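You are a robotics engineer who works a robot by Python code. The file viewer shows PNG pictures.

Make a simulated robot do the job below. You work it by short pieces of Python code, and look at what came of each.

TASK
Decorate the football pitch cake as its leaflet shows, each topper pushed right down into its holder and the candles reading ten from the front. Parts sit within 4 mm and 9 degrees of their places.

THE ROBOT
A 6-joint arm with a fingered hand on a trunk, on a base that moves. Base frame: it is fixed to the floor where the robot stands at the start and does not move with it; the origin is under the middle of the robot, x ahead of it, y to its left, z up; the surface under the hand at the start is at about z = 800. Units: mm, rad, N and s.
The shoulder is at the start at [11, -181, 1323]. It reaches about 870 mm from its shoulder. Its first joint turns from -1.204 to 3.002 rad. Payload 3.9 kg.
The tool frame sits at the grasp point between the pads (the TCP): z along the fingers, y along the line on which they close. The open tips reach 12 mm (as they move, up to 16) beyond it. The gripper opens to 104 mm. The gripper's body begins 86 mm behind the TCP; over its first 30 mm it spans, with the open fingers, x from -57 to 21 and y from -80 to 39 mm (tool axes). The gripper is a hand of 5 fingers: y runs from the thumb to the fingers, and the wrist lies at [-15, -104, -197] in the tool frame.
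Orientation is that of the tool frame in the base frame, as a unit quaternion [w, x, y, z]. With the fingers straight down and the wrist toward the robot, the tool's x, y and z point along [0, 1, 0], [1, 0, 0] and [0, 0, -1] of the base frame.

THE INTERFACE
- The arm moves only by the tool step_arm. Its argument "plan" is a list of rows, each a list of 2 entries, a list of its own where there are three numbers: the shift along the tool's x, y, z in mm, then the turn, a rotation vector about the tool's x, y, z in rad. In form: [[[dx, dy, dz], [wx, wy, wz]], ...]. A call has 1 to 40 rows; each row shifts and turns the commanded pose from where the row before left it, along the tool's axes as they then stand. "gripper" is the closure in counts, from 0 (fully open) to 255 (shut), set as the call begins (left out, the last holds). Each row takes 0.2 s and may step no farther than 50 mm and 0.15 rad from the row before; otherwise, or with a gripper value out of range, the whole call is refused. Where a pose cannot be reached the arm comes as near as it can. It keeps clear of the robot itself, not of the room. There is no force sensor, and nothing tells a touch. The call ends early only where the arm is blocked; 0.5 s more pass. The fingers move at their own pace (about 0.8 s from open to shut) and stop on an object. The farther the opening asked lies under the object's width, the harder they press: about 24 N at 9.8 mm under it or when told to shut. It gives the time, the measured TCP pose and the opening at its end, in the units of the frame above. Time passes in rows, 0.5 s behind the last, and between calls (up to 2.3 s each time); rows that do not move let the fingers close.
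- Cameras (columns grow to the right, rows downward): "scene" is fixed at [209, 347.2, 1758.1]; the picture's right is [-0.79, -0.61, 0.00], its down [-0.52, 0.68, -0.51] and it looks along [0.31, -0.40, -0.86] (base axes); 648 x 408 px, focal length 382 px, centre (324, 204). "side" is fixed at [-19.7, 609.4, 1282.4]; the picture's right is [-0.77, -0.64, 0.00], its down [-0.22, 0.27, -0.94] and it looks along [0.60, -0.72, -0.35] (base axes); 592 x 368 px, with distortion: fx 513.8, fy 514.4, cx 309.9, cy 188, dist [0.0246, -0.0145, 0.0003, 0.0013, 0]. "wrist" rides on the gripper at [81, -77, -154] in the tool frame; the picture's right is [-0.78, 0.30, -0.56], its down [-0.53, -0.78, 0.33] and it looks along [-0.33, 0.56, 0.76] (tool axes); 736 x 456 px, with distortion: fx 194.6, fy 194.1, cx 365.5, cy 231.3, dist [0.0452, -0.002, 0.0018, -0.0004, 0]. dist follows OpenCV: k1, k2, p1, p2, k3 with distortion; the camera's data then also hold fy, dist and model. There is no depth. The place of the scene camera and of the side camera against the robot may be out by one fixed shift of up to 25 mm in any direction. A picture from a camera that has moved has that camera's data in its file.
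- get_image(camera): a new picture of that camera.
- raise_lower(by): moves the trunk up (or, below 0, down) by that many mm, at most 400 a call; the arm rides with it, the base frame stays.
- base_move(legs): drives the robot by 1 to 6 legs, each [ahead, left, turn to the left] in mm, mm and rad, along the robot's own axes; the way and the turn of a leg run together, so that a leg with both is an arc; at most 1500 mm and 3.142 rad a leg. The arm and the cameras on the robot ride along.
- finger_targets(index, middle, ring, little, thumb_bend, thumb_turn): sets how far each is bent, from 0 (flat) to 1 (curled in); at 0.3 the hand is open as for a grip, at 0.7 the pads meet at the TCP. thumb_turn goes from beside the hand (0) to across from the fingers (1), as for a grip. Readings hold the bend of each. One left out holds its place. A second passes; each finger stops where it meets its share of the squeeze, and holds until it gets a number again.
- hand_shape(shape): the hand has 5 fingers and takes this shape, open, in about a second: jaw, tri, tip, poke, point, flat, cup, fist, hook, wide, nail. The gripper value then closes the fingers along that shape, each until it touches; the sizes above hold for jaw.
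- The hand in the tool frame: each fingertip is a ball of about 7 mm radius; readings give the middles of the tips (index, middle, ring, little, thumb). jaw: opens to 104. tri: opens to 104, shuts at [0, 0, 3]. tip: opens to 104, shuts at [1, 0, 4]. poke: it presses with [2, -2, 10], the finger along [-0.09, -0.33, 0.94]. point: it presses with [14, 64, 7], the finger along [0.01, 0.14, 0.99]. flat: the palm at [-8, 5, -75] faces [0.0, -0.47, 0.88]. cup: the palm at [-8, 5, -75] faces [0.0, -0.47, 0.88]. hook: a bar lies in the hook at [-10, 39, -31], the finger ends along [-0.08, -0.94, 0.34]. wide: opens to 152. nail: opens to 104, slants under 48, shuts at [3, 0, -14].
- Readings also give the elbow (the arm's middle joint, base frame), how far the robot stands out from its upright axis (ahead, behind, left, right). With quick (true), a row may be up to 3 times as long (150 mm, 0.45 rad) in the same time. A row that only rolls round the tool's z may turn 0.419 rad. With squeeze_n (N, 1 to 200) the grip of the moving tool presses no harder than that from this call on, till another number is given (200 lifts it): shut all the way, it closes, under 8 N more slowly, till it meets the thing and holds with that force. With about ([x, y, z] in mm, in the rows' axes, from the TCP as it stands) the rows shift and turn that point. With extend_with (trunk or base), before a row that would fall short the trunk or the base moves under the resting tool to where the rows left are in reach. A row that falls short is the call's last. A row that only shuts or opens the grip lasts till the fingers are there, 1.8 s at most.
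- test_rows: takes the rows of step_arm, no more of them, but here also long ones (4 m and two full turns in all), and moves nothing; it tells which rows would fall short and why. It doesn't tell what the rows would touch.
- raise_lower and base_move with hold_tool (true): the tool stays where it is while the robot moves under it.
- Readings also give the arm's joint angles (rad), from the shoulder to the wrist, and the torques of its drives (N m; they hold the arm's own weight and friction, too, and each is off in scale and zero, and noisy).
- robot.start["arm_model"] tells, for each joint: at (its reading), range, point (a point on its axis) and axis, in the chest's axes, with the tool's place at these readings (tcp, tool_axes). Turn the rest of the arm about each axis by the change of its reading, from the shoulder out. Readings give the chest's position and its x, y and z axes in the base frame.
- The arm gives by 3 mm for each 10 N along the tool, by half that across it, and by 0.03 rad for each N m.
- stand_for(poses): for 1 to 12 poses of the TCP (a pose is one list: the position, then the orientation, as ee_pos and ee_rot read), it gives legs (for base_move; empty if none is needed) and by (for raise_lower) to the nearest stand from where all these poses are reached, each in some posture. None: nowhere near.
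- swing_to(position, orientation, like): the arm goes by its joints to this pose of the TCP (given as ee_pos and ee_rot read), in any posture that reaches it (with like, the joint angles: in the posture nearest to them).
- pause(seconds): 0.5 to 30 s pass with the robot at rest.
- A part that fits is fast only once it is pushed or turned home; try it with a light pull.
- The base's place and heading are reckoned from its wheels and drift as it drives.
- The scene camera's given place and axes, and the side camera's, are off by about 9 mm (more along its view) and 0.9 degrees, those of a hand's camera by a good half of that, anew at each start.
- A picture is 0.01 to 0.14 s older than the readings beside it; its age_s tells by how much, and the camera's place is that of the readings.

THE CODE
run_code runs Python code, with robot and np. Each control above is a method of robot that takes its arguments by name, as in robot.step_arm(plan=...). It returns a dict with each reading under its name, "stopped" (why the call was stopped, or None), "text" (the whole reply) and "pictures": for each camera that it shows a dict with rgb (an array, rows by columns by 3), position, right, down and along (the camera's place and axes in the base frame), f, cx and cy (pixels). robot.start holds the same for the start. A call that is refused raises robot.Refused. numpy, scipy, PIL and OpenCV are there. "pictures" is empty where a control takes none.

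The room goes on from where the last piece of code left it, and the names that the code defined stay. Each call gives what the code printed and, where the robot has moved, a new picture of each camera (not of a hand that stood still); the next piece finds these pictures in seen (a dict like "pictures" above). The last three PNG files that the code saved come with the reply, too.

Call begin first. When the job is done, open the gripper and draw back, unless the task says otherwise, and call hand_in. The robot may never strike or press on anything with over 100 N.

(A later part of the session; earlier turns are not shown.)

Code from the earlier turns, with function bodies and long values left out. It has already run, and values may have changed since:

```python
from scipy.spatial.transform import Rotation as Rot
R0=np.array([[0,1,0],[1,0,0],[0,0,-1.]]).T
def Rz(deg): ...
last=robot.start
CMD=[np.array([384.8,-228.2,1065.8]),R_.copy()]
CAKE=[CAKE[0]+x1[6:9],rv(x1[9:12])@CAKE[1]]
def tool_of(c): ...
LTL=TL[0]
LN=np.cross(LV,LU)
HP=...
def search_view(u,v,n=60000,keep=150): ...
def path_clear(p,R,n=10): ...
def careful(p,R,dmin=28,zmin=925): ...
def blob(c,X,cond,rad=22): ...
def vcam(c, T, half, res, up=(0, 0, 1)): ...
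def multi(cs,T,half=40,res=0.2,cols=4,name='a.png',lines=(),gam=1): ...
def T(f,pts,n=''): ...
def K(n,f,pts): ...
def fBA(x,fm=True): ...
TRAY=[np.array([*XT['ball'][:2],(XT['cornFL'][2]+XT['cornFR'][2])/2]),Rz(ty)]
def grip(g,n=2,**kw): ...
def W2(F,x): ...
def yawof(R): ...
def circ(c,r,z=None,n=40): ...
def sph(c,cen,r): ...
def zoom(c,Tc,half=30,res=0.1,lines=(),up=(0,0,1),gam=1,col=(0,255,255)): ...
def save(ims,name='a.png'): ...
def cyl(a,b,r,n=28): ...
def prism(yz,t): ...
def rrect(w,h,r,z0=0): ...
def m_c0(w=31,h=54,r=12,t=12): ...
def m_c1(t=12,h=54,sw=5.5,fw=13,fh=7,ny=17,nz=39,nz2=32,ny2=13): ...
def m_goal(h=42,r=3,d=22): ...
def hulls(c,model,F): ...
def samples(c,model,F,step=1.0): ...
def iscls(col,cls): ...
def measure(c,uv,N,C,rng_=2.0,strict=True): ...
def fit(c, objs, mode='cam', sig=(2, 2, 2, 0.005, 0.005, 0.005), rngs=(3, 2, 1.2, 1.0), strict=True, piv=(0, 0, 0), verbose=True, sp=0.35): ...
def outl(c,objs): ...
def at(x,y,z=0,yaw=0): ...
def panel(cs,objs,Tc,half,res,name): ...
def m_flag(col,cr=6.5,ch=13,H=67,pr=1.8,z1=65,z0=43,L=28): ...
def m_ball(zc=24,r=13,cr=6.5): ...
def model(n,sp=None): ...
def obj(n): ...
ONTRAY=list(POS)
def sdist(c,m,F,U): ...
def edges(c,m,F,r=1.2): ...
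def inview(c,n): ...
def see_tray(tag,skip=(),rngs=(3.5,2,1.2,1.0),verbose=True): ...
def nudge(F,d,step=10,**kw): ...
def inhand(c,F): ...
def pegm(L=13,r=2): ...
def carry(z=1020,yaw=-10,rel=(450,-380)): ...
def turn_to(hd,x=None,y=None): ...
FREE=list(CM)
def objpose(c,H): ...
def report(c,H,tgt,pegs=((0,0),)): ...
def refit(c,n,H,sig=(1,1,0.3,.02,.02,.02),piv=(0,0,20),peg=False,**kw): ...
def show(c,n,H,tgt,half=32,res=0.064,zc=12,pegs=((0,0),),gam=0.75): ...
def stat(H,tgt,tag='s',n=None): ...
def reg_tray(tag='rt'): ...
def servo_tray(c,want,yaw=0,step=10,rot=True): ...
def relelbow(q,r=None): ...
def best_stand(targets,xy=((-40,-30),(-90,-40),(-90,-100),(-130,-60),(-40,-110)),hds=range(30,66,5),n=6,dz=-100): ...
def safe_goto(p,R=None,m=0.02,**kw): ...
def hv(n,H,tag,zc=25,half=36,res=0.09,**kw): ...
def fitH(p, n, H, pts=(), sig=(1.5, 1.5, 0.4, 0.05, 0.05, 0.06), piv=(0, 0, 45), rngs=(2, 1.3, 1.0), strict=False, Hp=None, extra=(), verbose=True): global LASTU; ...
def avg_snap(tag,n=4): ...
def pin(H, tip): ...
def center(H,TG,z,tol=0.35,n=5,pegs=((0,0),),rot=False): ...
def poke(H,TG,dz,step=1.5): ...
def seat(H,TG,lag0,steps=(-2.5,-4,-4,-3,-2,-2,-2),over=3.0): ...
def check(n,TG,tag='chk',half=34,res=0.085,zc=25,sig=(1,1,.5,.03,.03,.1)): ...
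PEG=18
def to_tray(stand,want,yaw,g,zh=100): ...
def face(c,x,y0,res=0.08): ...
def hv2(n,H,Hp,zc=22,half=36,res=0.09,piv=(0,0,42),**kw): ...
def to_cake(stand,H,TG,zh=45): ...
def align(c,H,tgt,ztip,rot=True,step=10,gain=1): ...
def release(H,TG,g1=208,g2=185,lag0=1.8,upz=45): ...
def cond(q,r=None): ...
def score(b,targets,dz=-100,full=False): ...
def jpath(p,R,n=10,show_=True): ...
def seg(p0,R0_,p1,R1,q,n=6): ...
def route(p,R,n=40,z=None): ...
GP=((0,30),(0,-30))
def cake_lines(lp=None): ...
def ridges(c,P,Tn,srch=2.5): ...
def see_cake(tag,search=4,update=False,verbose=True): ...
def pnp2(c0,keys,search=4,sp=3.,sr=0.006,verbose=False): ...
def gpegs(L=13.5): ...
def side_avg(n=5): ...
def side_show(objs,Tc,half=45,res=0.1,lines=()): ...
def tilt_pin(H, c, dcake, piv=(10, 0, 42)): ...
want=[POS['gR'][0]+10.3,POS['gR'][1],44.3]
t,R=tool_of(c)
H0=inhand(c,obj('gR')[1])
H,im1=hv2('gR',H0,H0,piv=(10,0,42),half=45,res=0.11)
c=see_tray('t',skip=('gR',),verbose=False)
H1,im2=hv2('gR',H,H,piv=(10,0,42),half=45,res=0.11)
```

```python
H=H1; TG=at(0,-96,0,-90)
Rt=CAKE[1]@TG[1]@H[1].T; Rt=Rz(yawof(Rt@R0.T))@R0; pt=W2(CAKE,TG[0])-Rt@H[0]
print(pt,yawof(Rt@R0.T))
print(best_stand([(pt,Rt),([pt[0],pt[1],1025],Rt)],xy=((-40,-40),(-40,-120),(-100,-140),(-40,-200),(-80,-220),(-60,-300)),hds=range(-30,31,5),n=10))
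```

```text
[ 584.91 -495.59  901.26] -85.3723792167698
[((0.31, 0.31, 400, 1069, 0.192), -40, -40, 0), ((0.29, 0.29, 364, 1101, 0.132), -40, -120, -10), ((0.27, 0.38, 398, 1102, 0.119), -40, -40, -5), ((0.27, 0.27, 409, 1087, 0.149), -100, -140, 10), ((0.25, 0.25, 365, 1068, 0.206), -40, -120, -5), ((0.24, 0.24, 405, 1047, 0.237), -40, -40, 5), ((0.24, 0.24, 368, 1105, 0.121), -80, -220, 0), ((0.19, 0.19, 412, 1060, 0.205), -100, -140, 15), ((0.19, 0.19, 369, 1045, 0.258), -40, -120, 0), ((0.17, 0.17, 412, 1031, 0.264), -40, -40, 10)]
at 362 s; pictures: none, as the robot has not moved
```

```python
safe_goto([CMD[0][0]-15,CMD[0][1],1030],step=20)
carry(1030); r=turn_to(0,-40,-40); print(r['stopped'])
print(seg(CMD[0],CMD[1],np.array([pt[0],pt[1],1025]),Rt,np.array(last['joint angles']))[:3])
```

```text
at [ 532.2   15.7 1029.3] err [ 0.82  1.68 -0.7 ] rot [ 0.02  0.07 -0.24] open 24.3 q [ 0.89 -0.08  1.51 -0.47 -1.8   0.48] 
at [ 460.3 -165.2 1029.2] err [ 0.56  1.02 -0.8 ] rot [-0.03  0.16 -0.37] open 24.3 q [ 0.31  0.99  2.24  0.8  -1.66  0.69] 
base [-38.3 -36.7] -0.4583662361046586 tcp [ 406.1 -422.8 1029.5] cmd diff [-2.55 -2.51 -0.5 ] [ 0.23 -0.1  -0.41]
None
(0.07647927862950318, np.float64(0.18915559144728963), np.float64(230.32403264872016))
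at 369 s; pictures: scene, wrist, side
```

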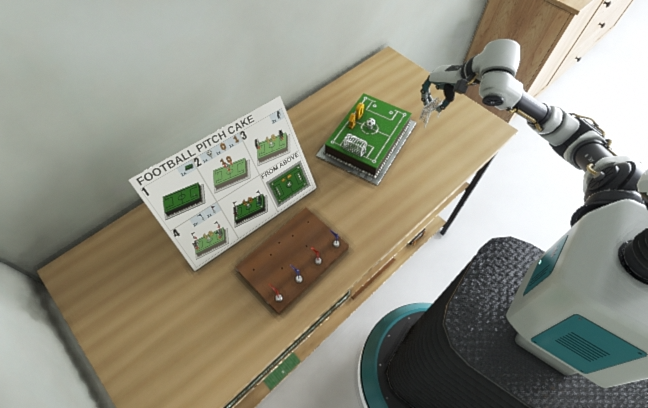

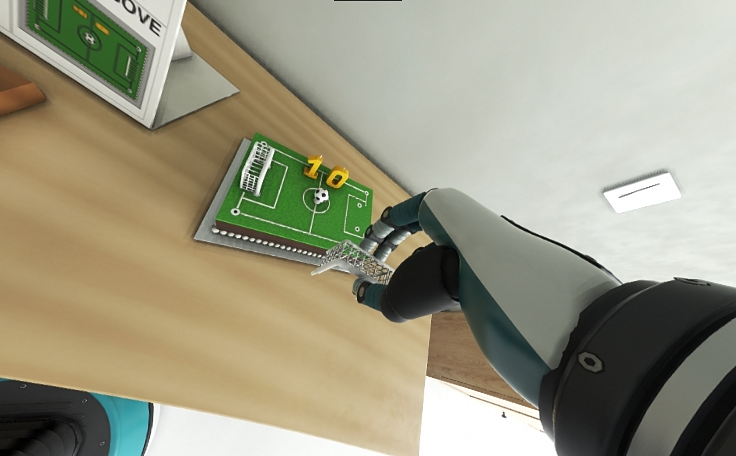

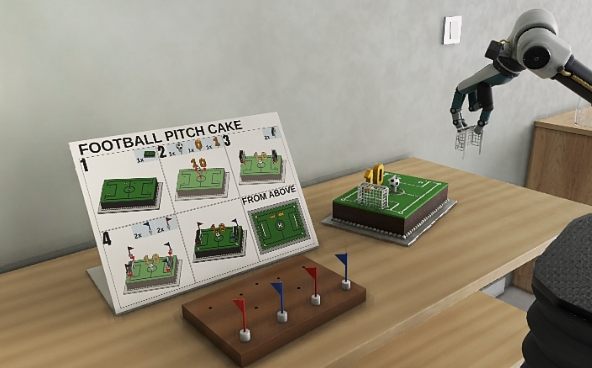

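```python
pm,Rm=route([pt[0],pt[1],1025],Rt,n=25)
safe_goto(pm,Rm,step=25,ang=0.1); safe_goto([pt[0],pt[1],1025],Rt,step=25,ang=0.1); safe_goto(pt+[0,0,PEG+50],step=20)
FREE[:]=[k for k in FREE if k not in('GRF','GRB')]
c=see_cake('k1',search=14,update=True)
H2,im2=hv2('gR',H,H,piv=(10,0,42),half=45,res=0.11)
save([im2,show(c,'gR',H2,TG,half=70,res=0.171,zc=-15,pegs=GP)],'s.png')
```

```text
[ 588.18 -473.42 1029.5 ] -81.8473218822688 [  0.07   0.19 207.5 ] [  0.3    0.22 211.18]
at [ 590.7 -474.5 1029.7] err [ 2.52 -1.08  0.2 ] rot [-0.02  0.34 -0.13] open 23.9 q [ 1.19  0.17  0.81 -0.55 -1.72  1.12] 
at [ 586.5 -497.2 1025.3] err [ 1.59 -1.61  0.3 ] rot [-0.13  0.34 -0.04] open 23.9 q [ 1.21  0.21  0.74 -0.55 -1.7   1.17] 
at [ 585.7 -496.7  970.1] err [ 0.79 -1.11  0.84] rot [-0.13  0.34  0.07] open 21.7 q [ 1.13  0.2   0.72 -0.53 -1.62  1.23] 
pnp2 ['BR'] 201 mad 0.09 shift [5.81 7.59 0.61]
cake [ 569.95 -396.04  856.3 ] 5.550873773480721
tool in cake [   7.09 -103.66  113.35] yaw -90.80 z axis [ -0.59  -0.41 -57.3 ]
fitH n 93 mad 0.16 d [-0.5   0.63  0.04] [0.17 0.05 0.63] bias -0.04 ptres []
in hand [  0.45 -11.05  44.35] [ 1.74  1.61 -0.71] 21.7
at 375 s; pictures: scene, wrist, side, s.png
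```

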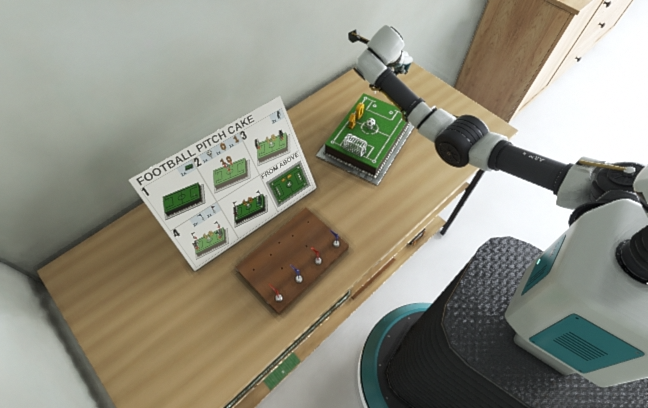

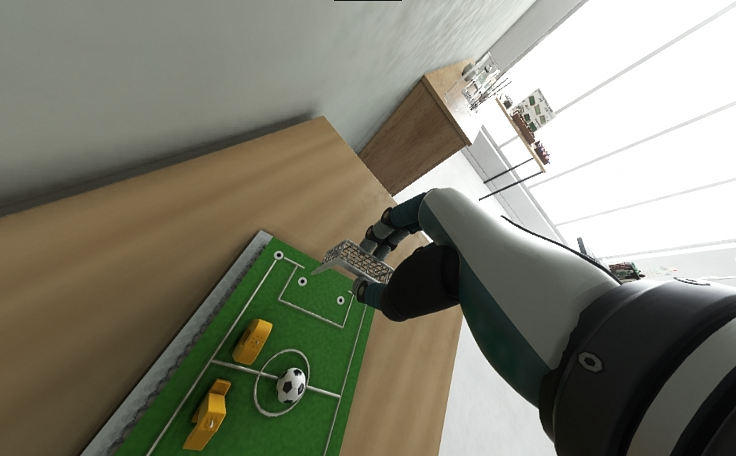

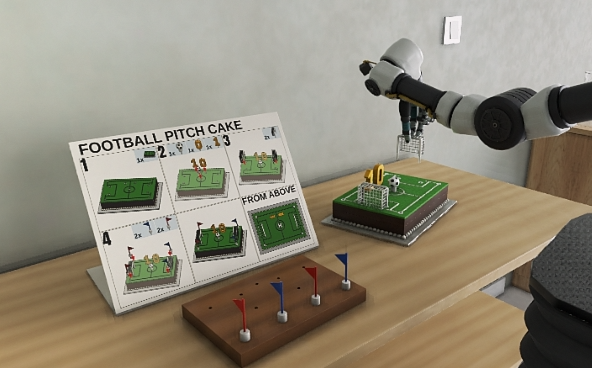

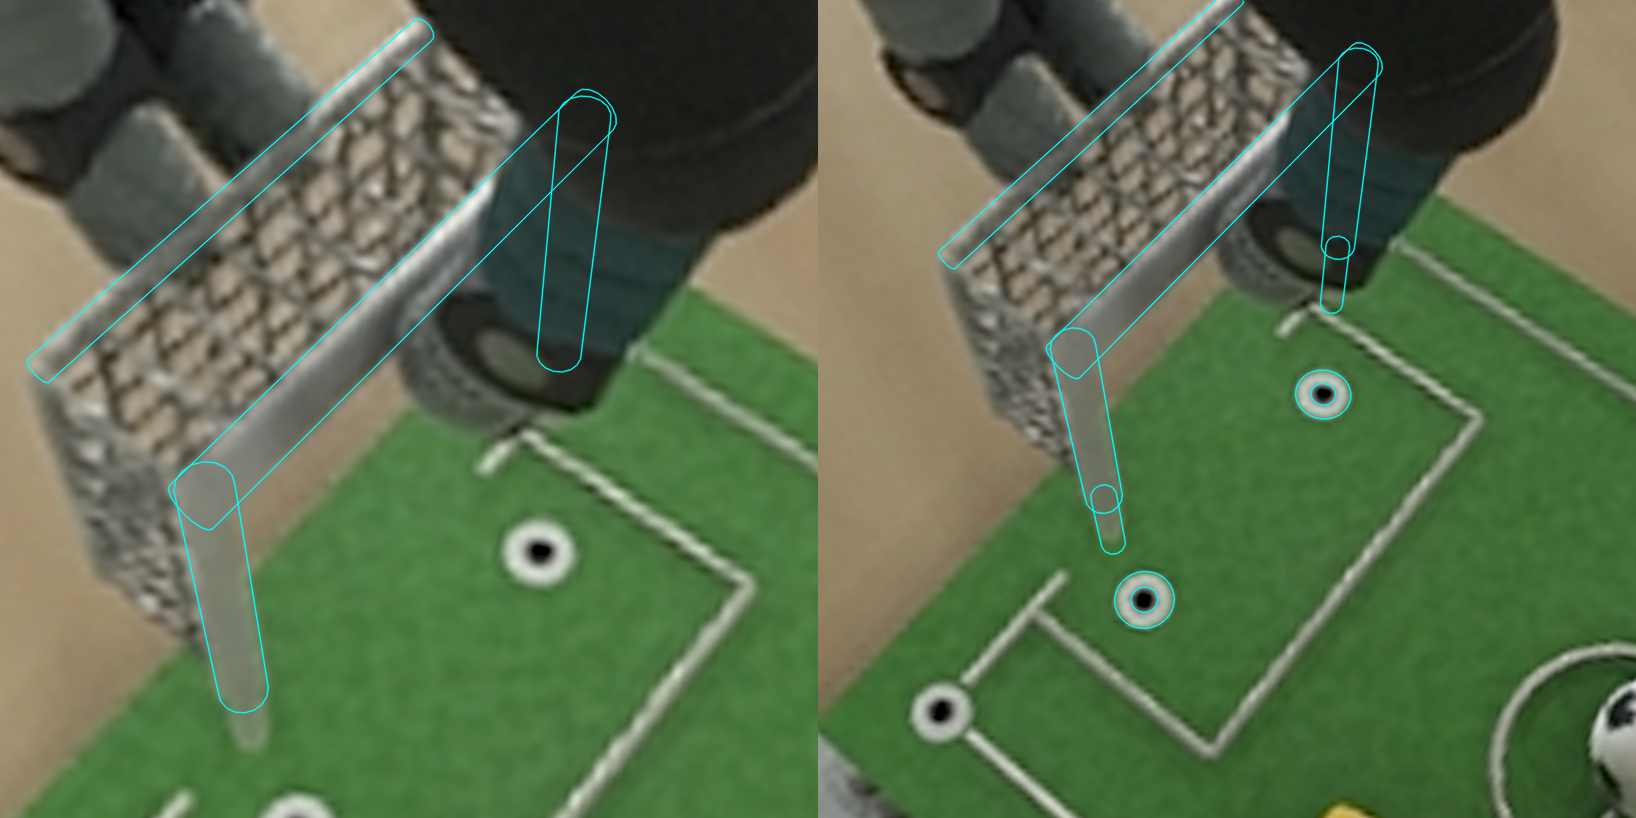

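```python
print(last['fingertips'],last['bend'])
H=H2
align(c,H,TG,20,rot=True); c=see_cake('k',verbose=True); report(c,H,TG,GP)
print(last['fingertips'],last['bend'],last['opening'])
H3,im2=hv2('gR',H,H,piv=(10,0,42),half=45,res=0.11,extra=gpegs(16),sig=(1,1,.4,.04,.04,.04))
F=objpose(c,H3)
save([show(c,'gR',H3,TG,half=50,res=0.11,zc=5,pegs=GP), zoom(c,W2(F,[0,0,5]),50,0.11,gam=.75)[0]],'s.png')
save([side_show([(model('gR')+gpegs(18),F)],W2(F,[0,0,10]),half=55,res=0.13)],'s2.png')
```

```text
[[7.9, 19.5, 3.7], [-8.9, 19.8, 3.6], [-25.2, -4.4, -65.0], [-36.5, -5.6, -70.3], [0.9, -17.5, 3.5]] [0.61, 0.61, 1.0, 1.0, 0.62, 1.0]
pnp2 ['BR'] 190 mad 0.11 shift [-0.65 -1.63 -1.44]
tool in cake [   0.99 -106.21   82.74] yaw -90.81 z axis [ -1.37  -1.43 -57.27]
  base [ 0.54 -0.28 38.12] tips [array([ 0.62, -0.25, 20.26]), array([ 0.62, -0.12, 19.99])] rot [ 0.3  -0.26 -0.12]
[[8.9, 19.0, 3.5], [-7.6, 18.9, 3.3], [-25.2, -4.4, -65.0], [-36.5, -5.6, -70.3], [-0.2, -18.7, 3.1]] [0.61, 0.62, 1.0, 1.0, 0.62, 1.0] 23.5
fitH n 82 mad 0.18 d [-0.06  0.08  0.09] [-1.99 -3.59 -1.09] bias -0.12 ptres []
in hand [-2.43 -9.51 44.78] [-0.21 -2.01 -1.77] 23.5
at 376 s; pictures: scene, wrist, side, s.png, s2.png
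```

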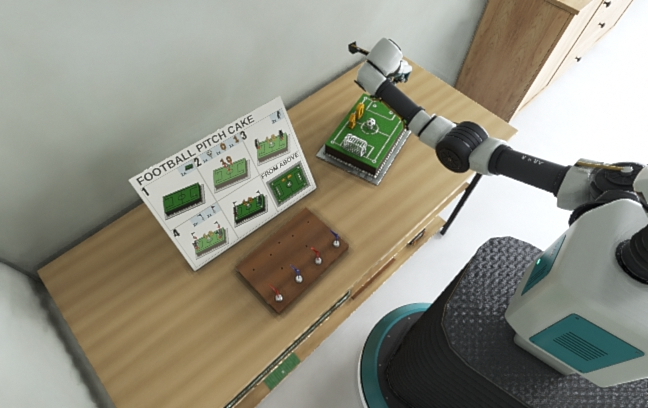

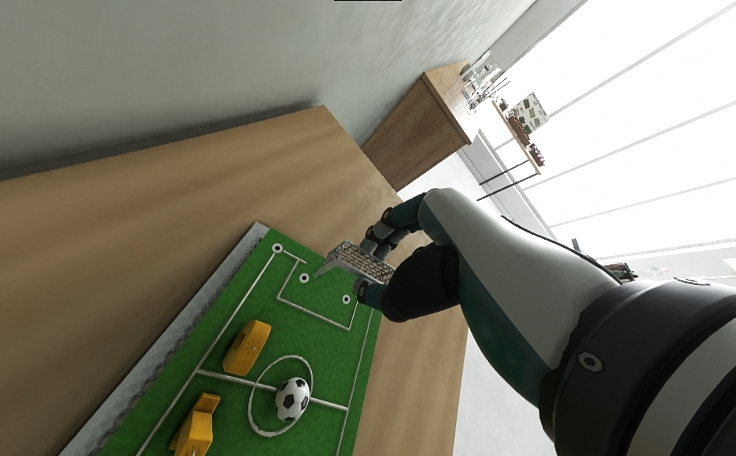

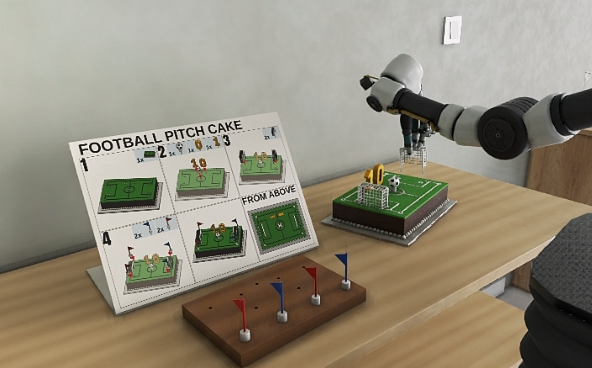

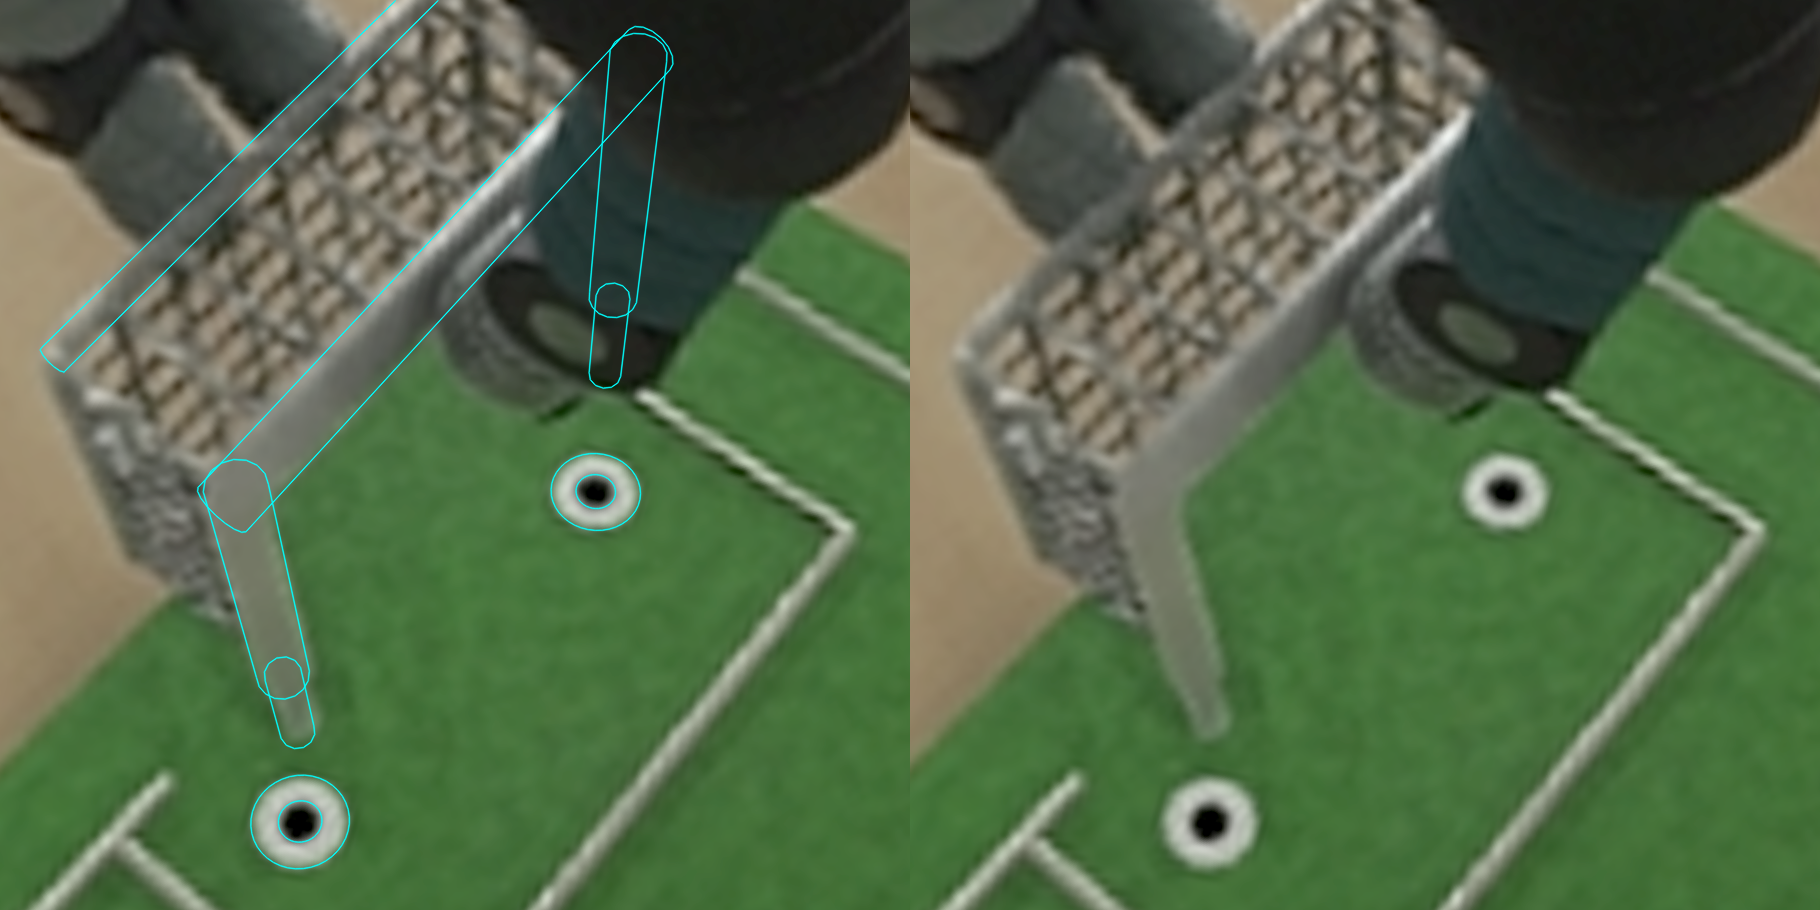

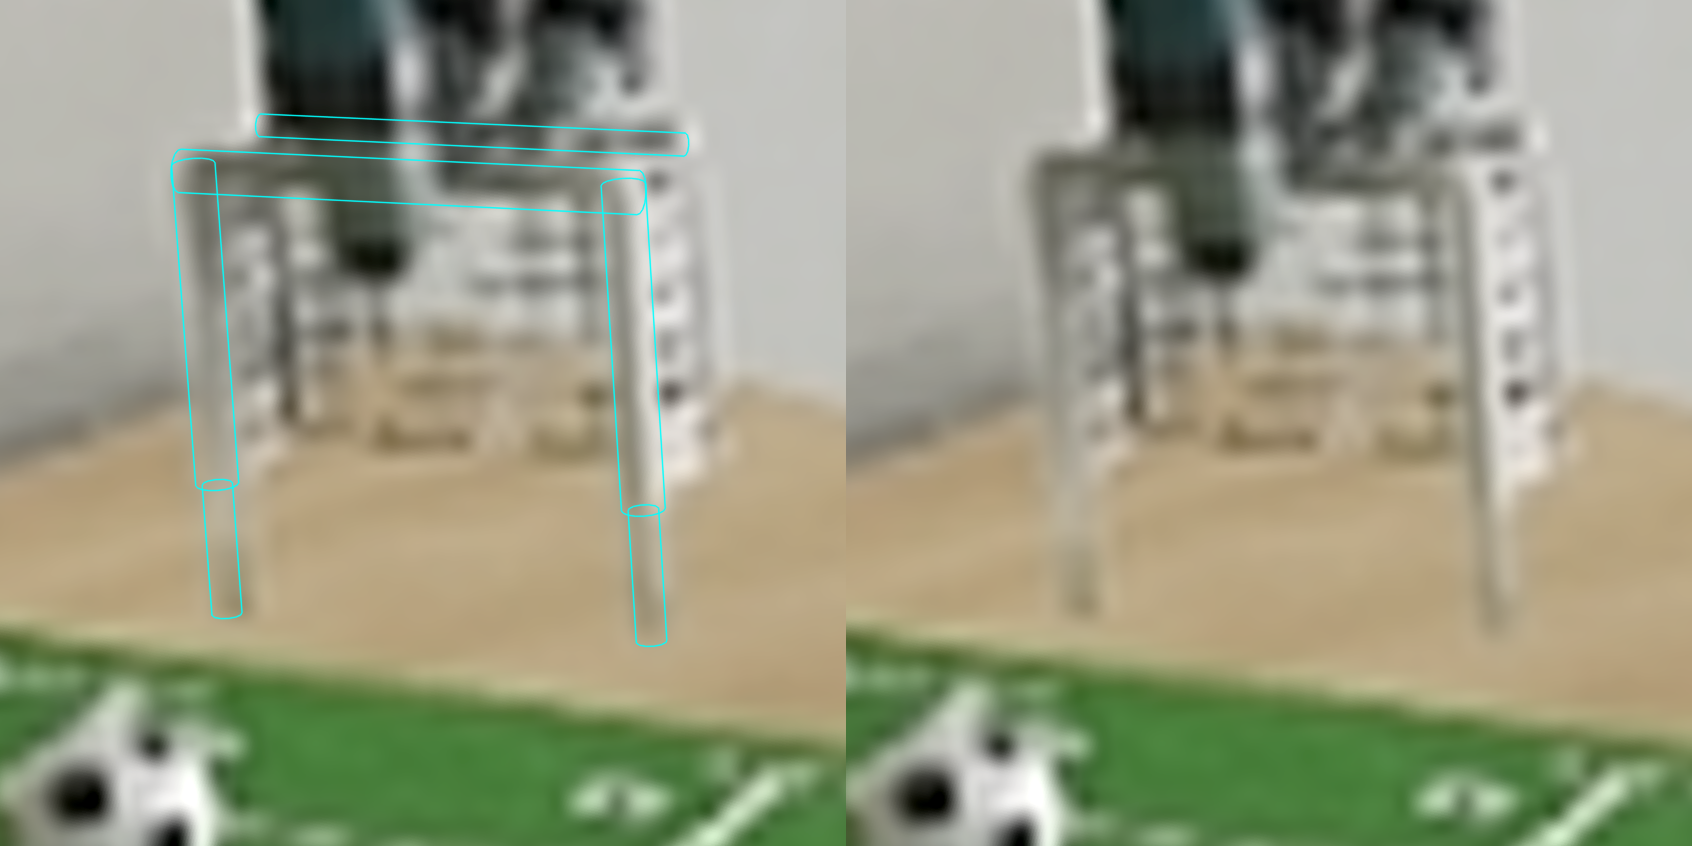

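```python
H=H3
align(c,H,TG,16,rot=True); c=see_cake('k',verbose=True); report(c,H,TG,GP)
H4,im2=hv2('gR',H,H,piv=(10,0,42),half=45,res=0.11,extra=gpegs(16),sig=(1,1,.4,.04,.04,.04))
F=report(c,H4,TG,GP)
save([show(c,'gR',H4,TG,half=50,res=0.11,zc=5,pegs=GP), zoom(c,W2(F,[0,0,5]),50,0.11,gam=.75)[0]],'s.png')
save([side_show([(model('gR')+gpegs(18),F)],W2(F,[0,0,10]),half=55,res=0.13)],'s2.png')
```

```text
pnp2 ['BR'] 189 mad 0.10 shift [-1.96 -0.71 -0.58]
tool in cake [  -0.58 -106.15   78.52] yaw -91.85 z axis [  2.16  -0.21 -57.26]
  base [-1.01 -0.73 33.66] tips [array([-0.97, -0.89, 15.73]), array([-0.97, -0.81, 15.58])] rot [-0.39 -0.14 -0.08]
fitH n 91 mad 0.19 d [-0.21  0.11  0.03] [ 0.98  0.33 -0.04] bias -0.03 ptres []
in hand [ -2.41 -10.12  44.65] [ 0.76 -1.67 -1.82] 23.5
  base [-0.97 -0.12 33.79] tips [array([-0.81,  0.06, 16.06]), array([-0.81,  0.07, 15.53])] rot [ 0.58 -0.51 -0.01]
at 377 s; pictures: scene, wrist, side, s.png, s2.png
```

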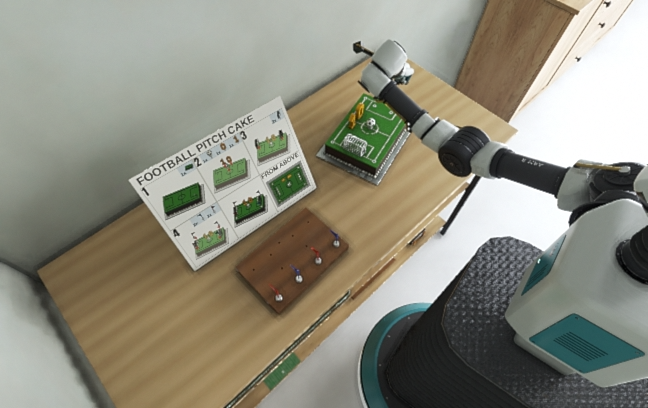

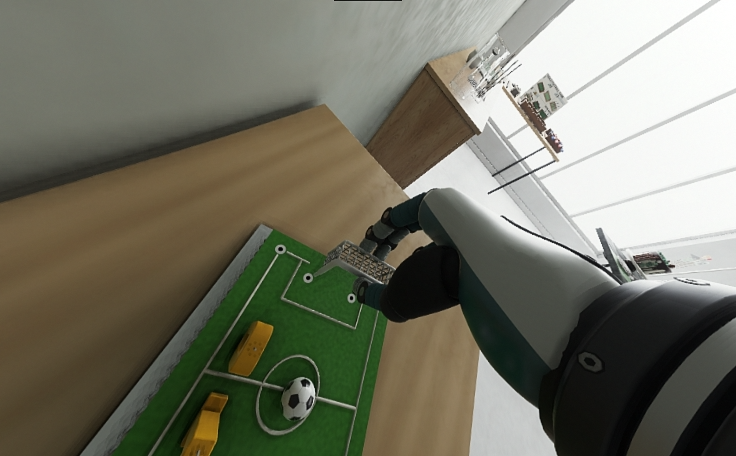

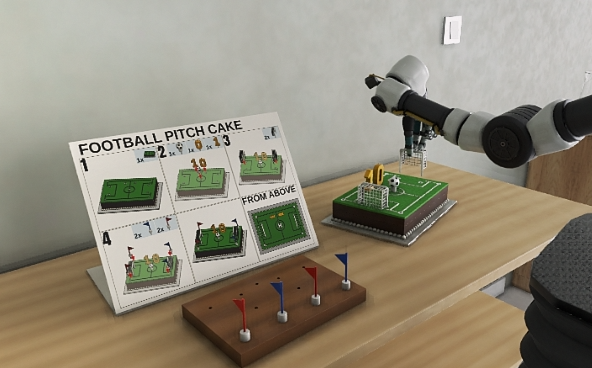

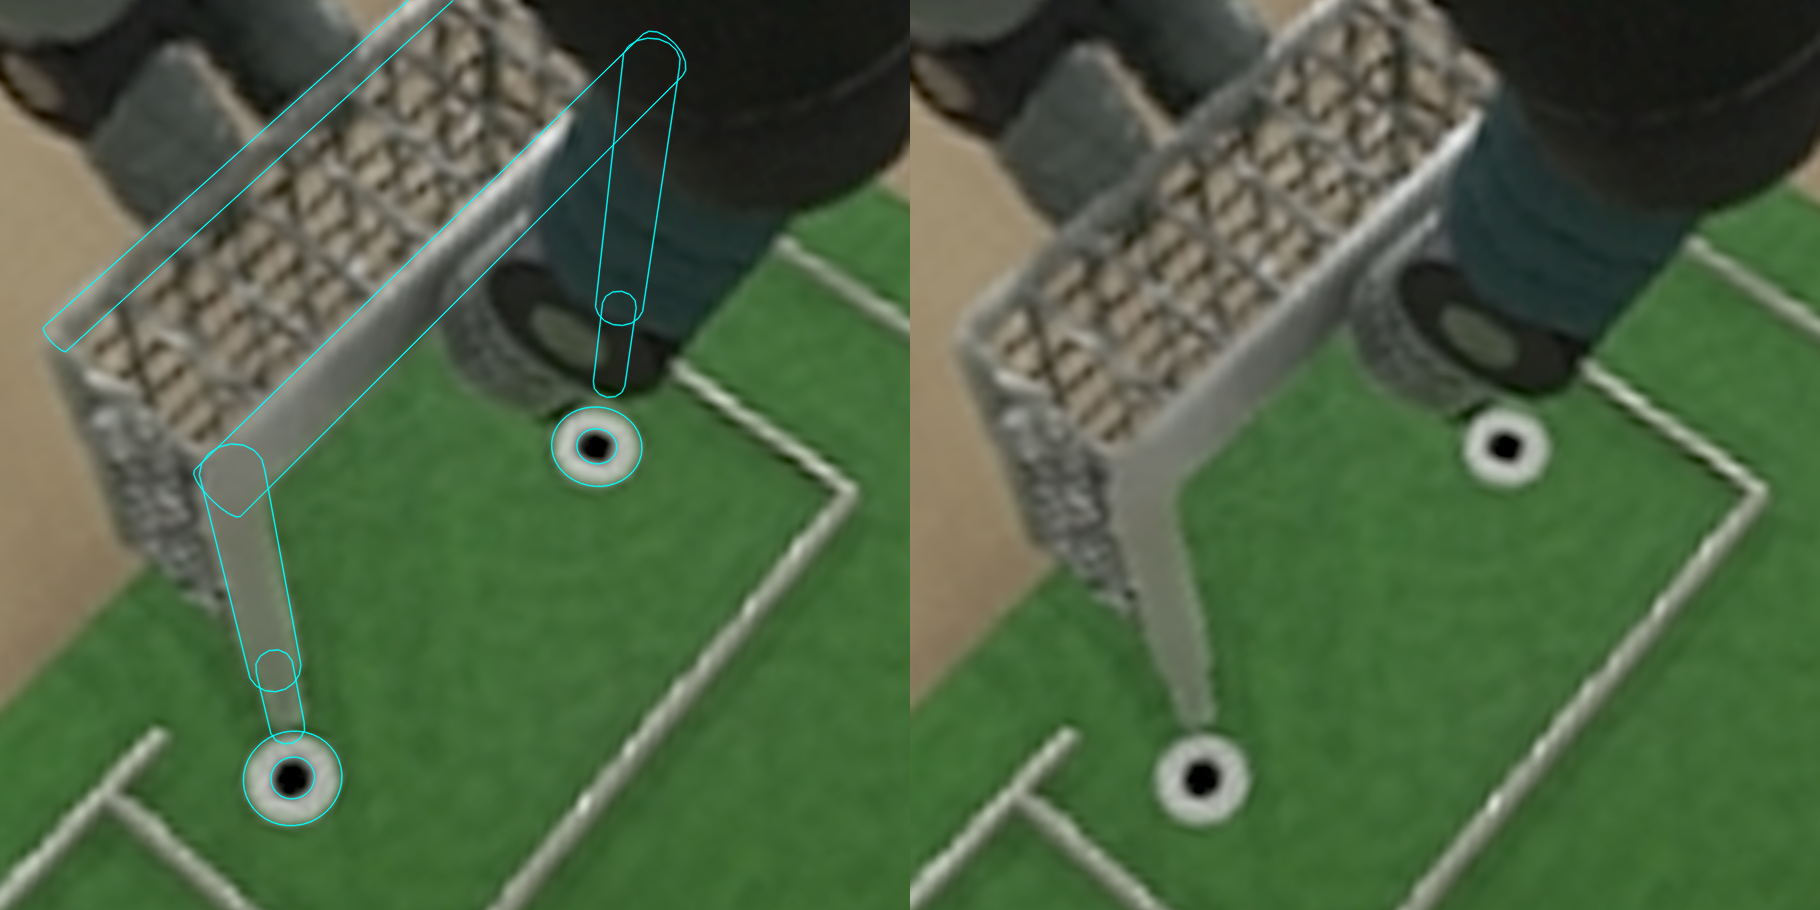

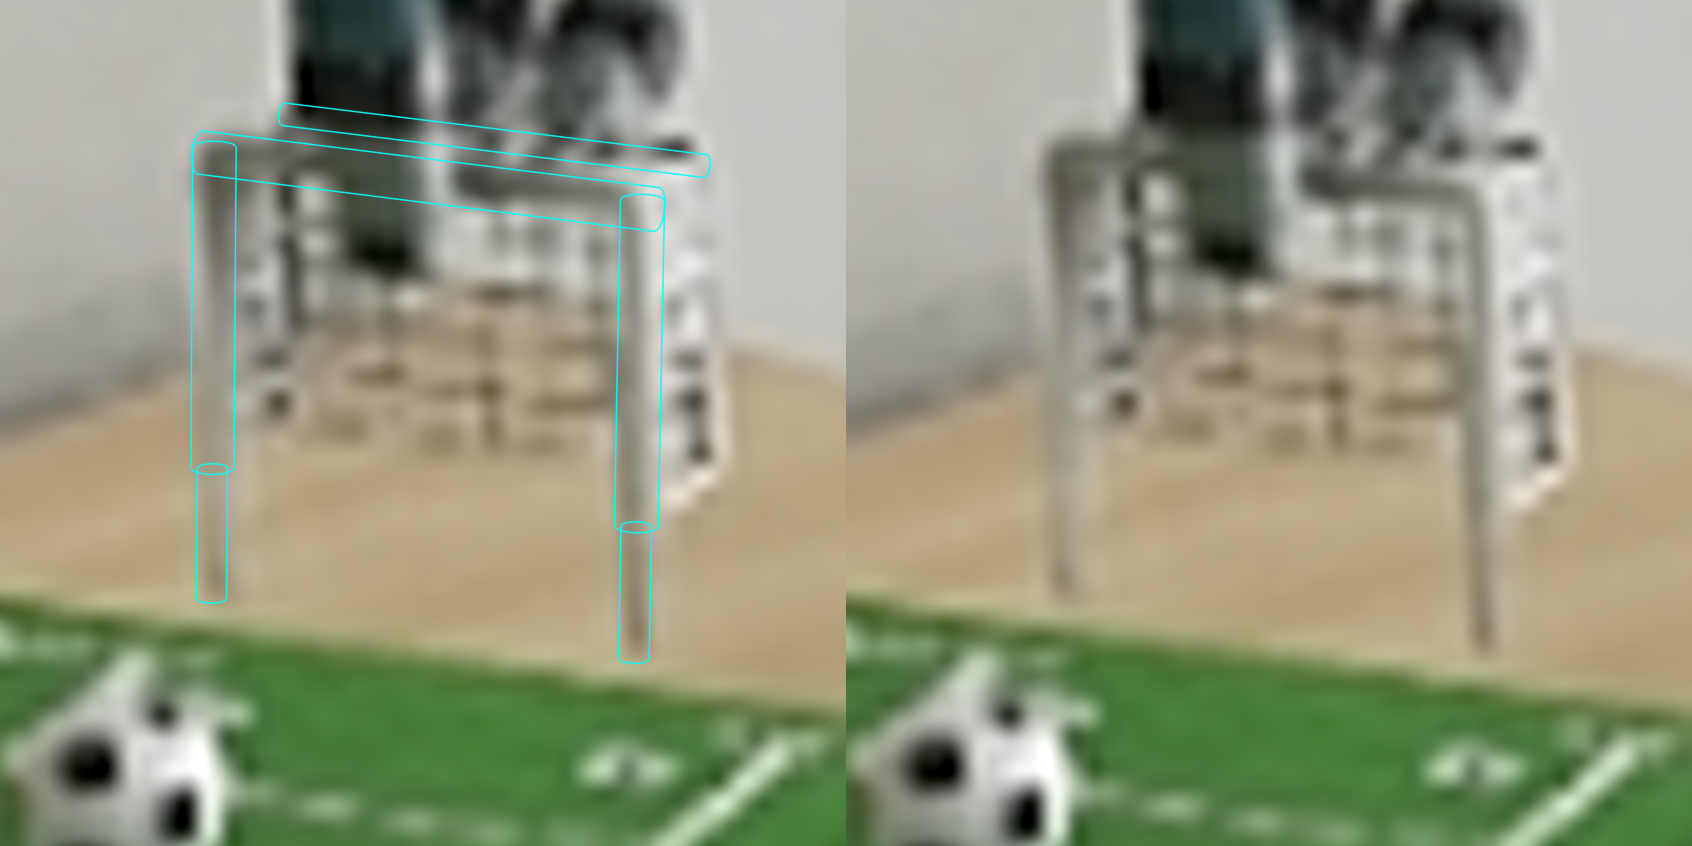

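```python
H=tilt_pin(H4,c,0.6*np.array([-0.62,-0.79,0]))
c=center(H,TG,9,pegs=GP,rot=True)
c=center(H,TG,3.5,pegs=GP,rot=False)
F=objpose(c,H)
save([show(c,'gR',H,TG,half=50,res=0.11,zc=15,pegs=GP), zoom(c,W2(F,[0,0,15]),50,0.11,gam=.75)[0]],'s.png')
save([side_show([(model('gR')+gpegs(18),F)],W2(F,[0,0,10]),half=55,res=0.13,lines=[circ(W2(TG,[*p,0]),r) for p in GP for r in(2.65,6)])],'s2.png')
```

```text
err [ 0.52 -0.24  9.72]
   err [-0.16 -0.18  9.36]
  base [-0.2  -0.23 27.36] tips [array([-0.16, -0.16,  9.43]), array([-0.16, -0.21,  9.28])] rot [ 0.15 -0.14  0.05]
   err [0.12 0.01 3.45]
  base [ 0.07 -0.03 21.45] tips [array([0.12, 0.03, 3.54]), array([ 0.12, -0.01,  3.37])] rot [ 0.13 -0.16  0.04]
at 379 s; pictures: scene, wrist, side, s.png, s2.png
```

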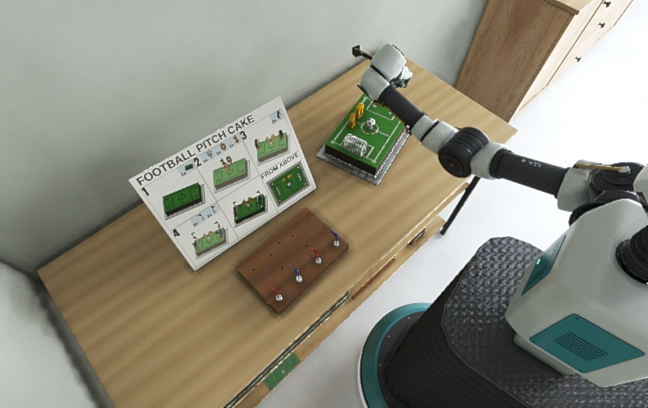

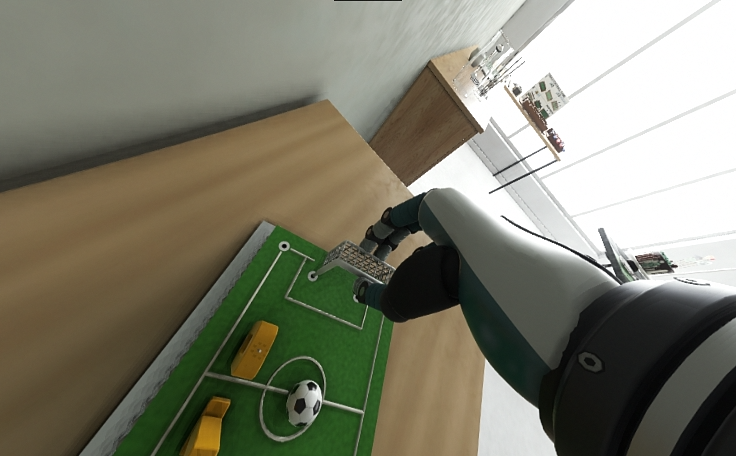

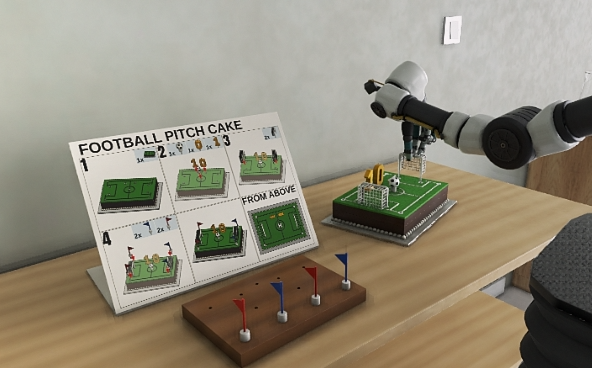

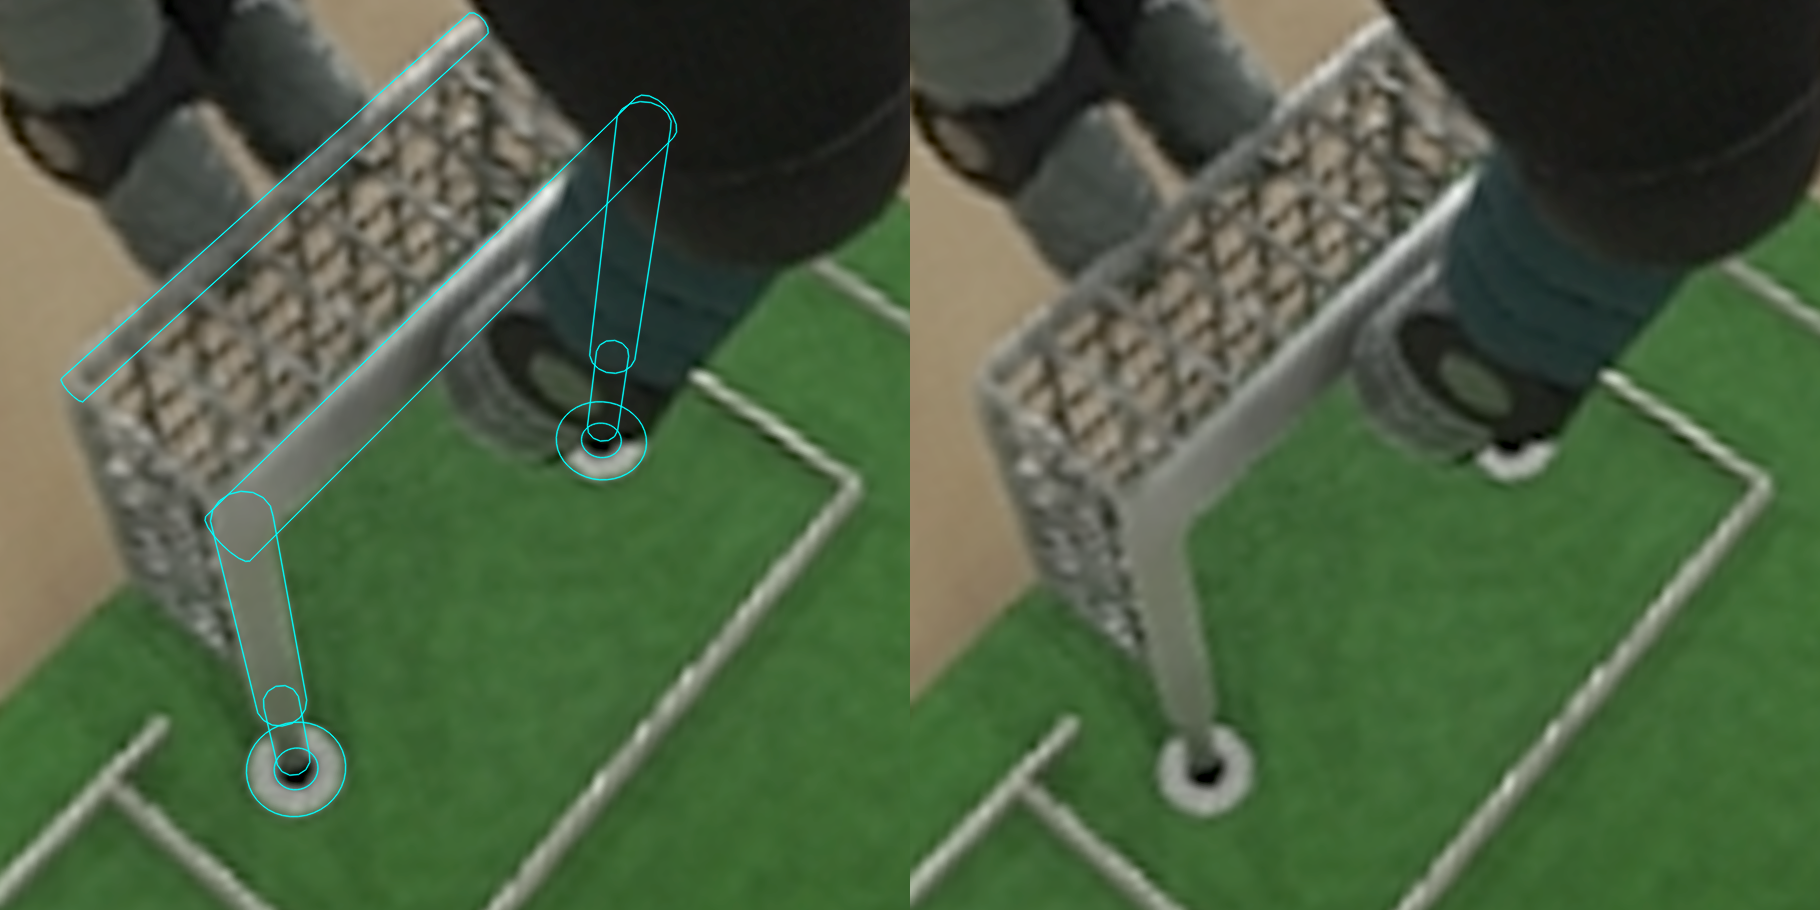

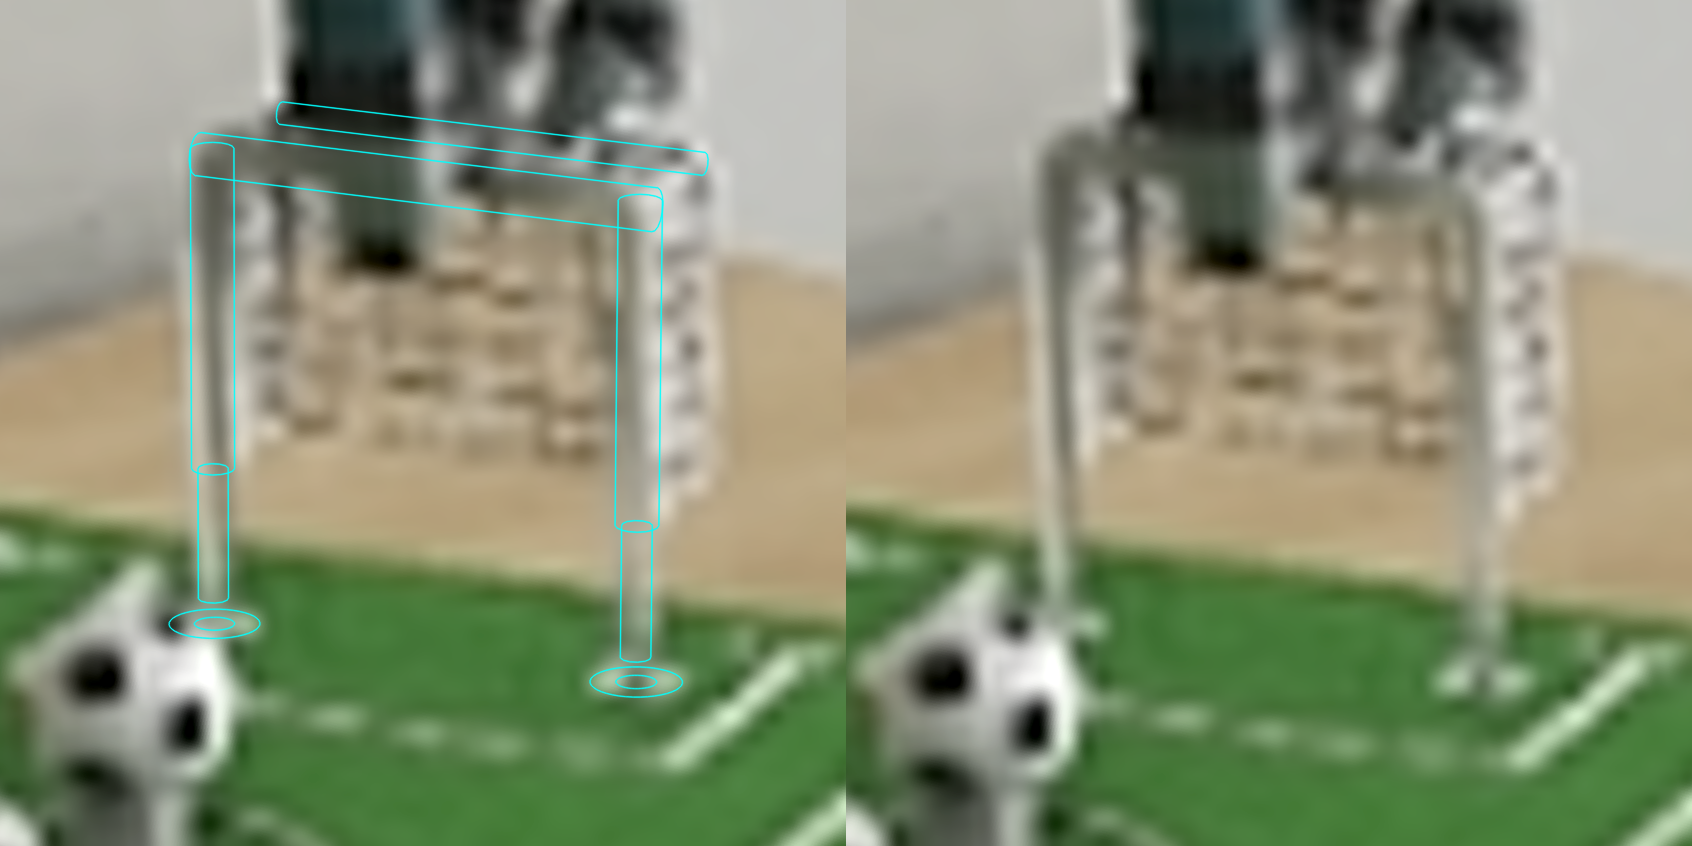

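```python
lag0=tool_of(c)[0][2]-(CMD[0][2]-CAKE[0][2]); print(lag0)
c,lag=poke(H,TG,-2); c,lag=poke(H,TG,-2.5); c,lag=poke(H,TG,-2.5)
F=objpose(c,H)
save([show(c,'gR',H,TG,half=50,res=0.11,zc=15,pegs=GP), zoom(c,W2(F,[0,0,15]),50,0.11,gam=.75)[0]],'s.png')
save([side_show([(model('gR')+gpegs(18),F)],W2(F,[0,0,10]),half=55,res=0.13,lines=[circ(W2(TG,[*p,0]),r) for p in GP for r in(2.65,6)])],'s2.png')
```

```text
1.8236469158139528
tip [0.04 0.3  0.61] lag 1.0 tq [28.32  6.43  0.41] 23.5
tip [ 0.32  0.36 -1.54] lag 1.3 tq [26.67  6.52  0.34] 23.5
tip [ 0.22  0.02 -4.21] lag 1.1 tq [27.92  6.67  0.31] 24.3
at 381 s; pictures: scene, wrist, side, s.png, s2.png
```

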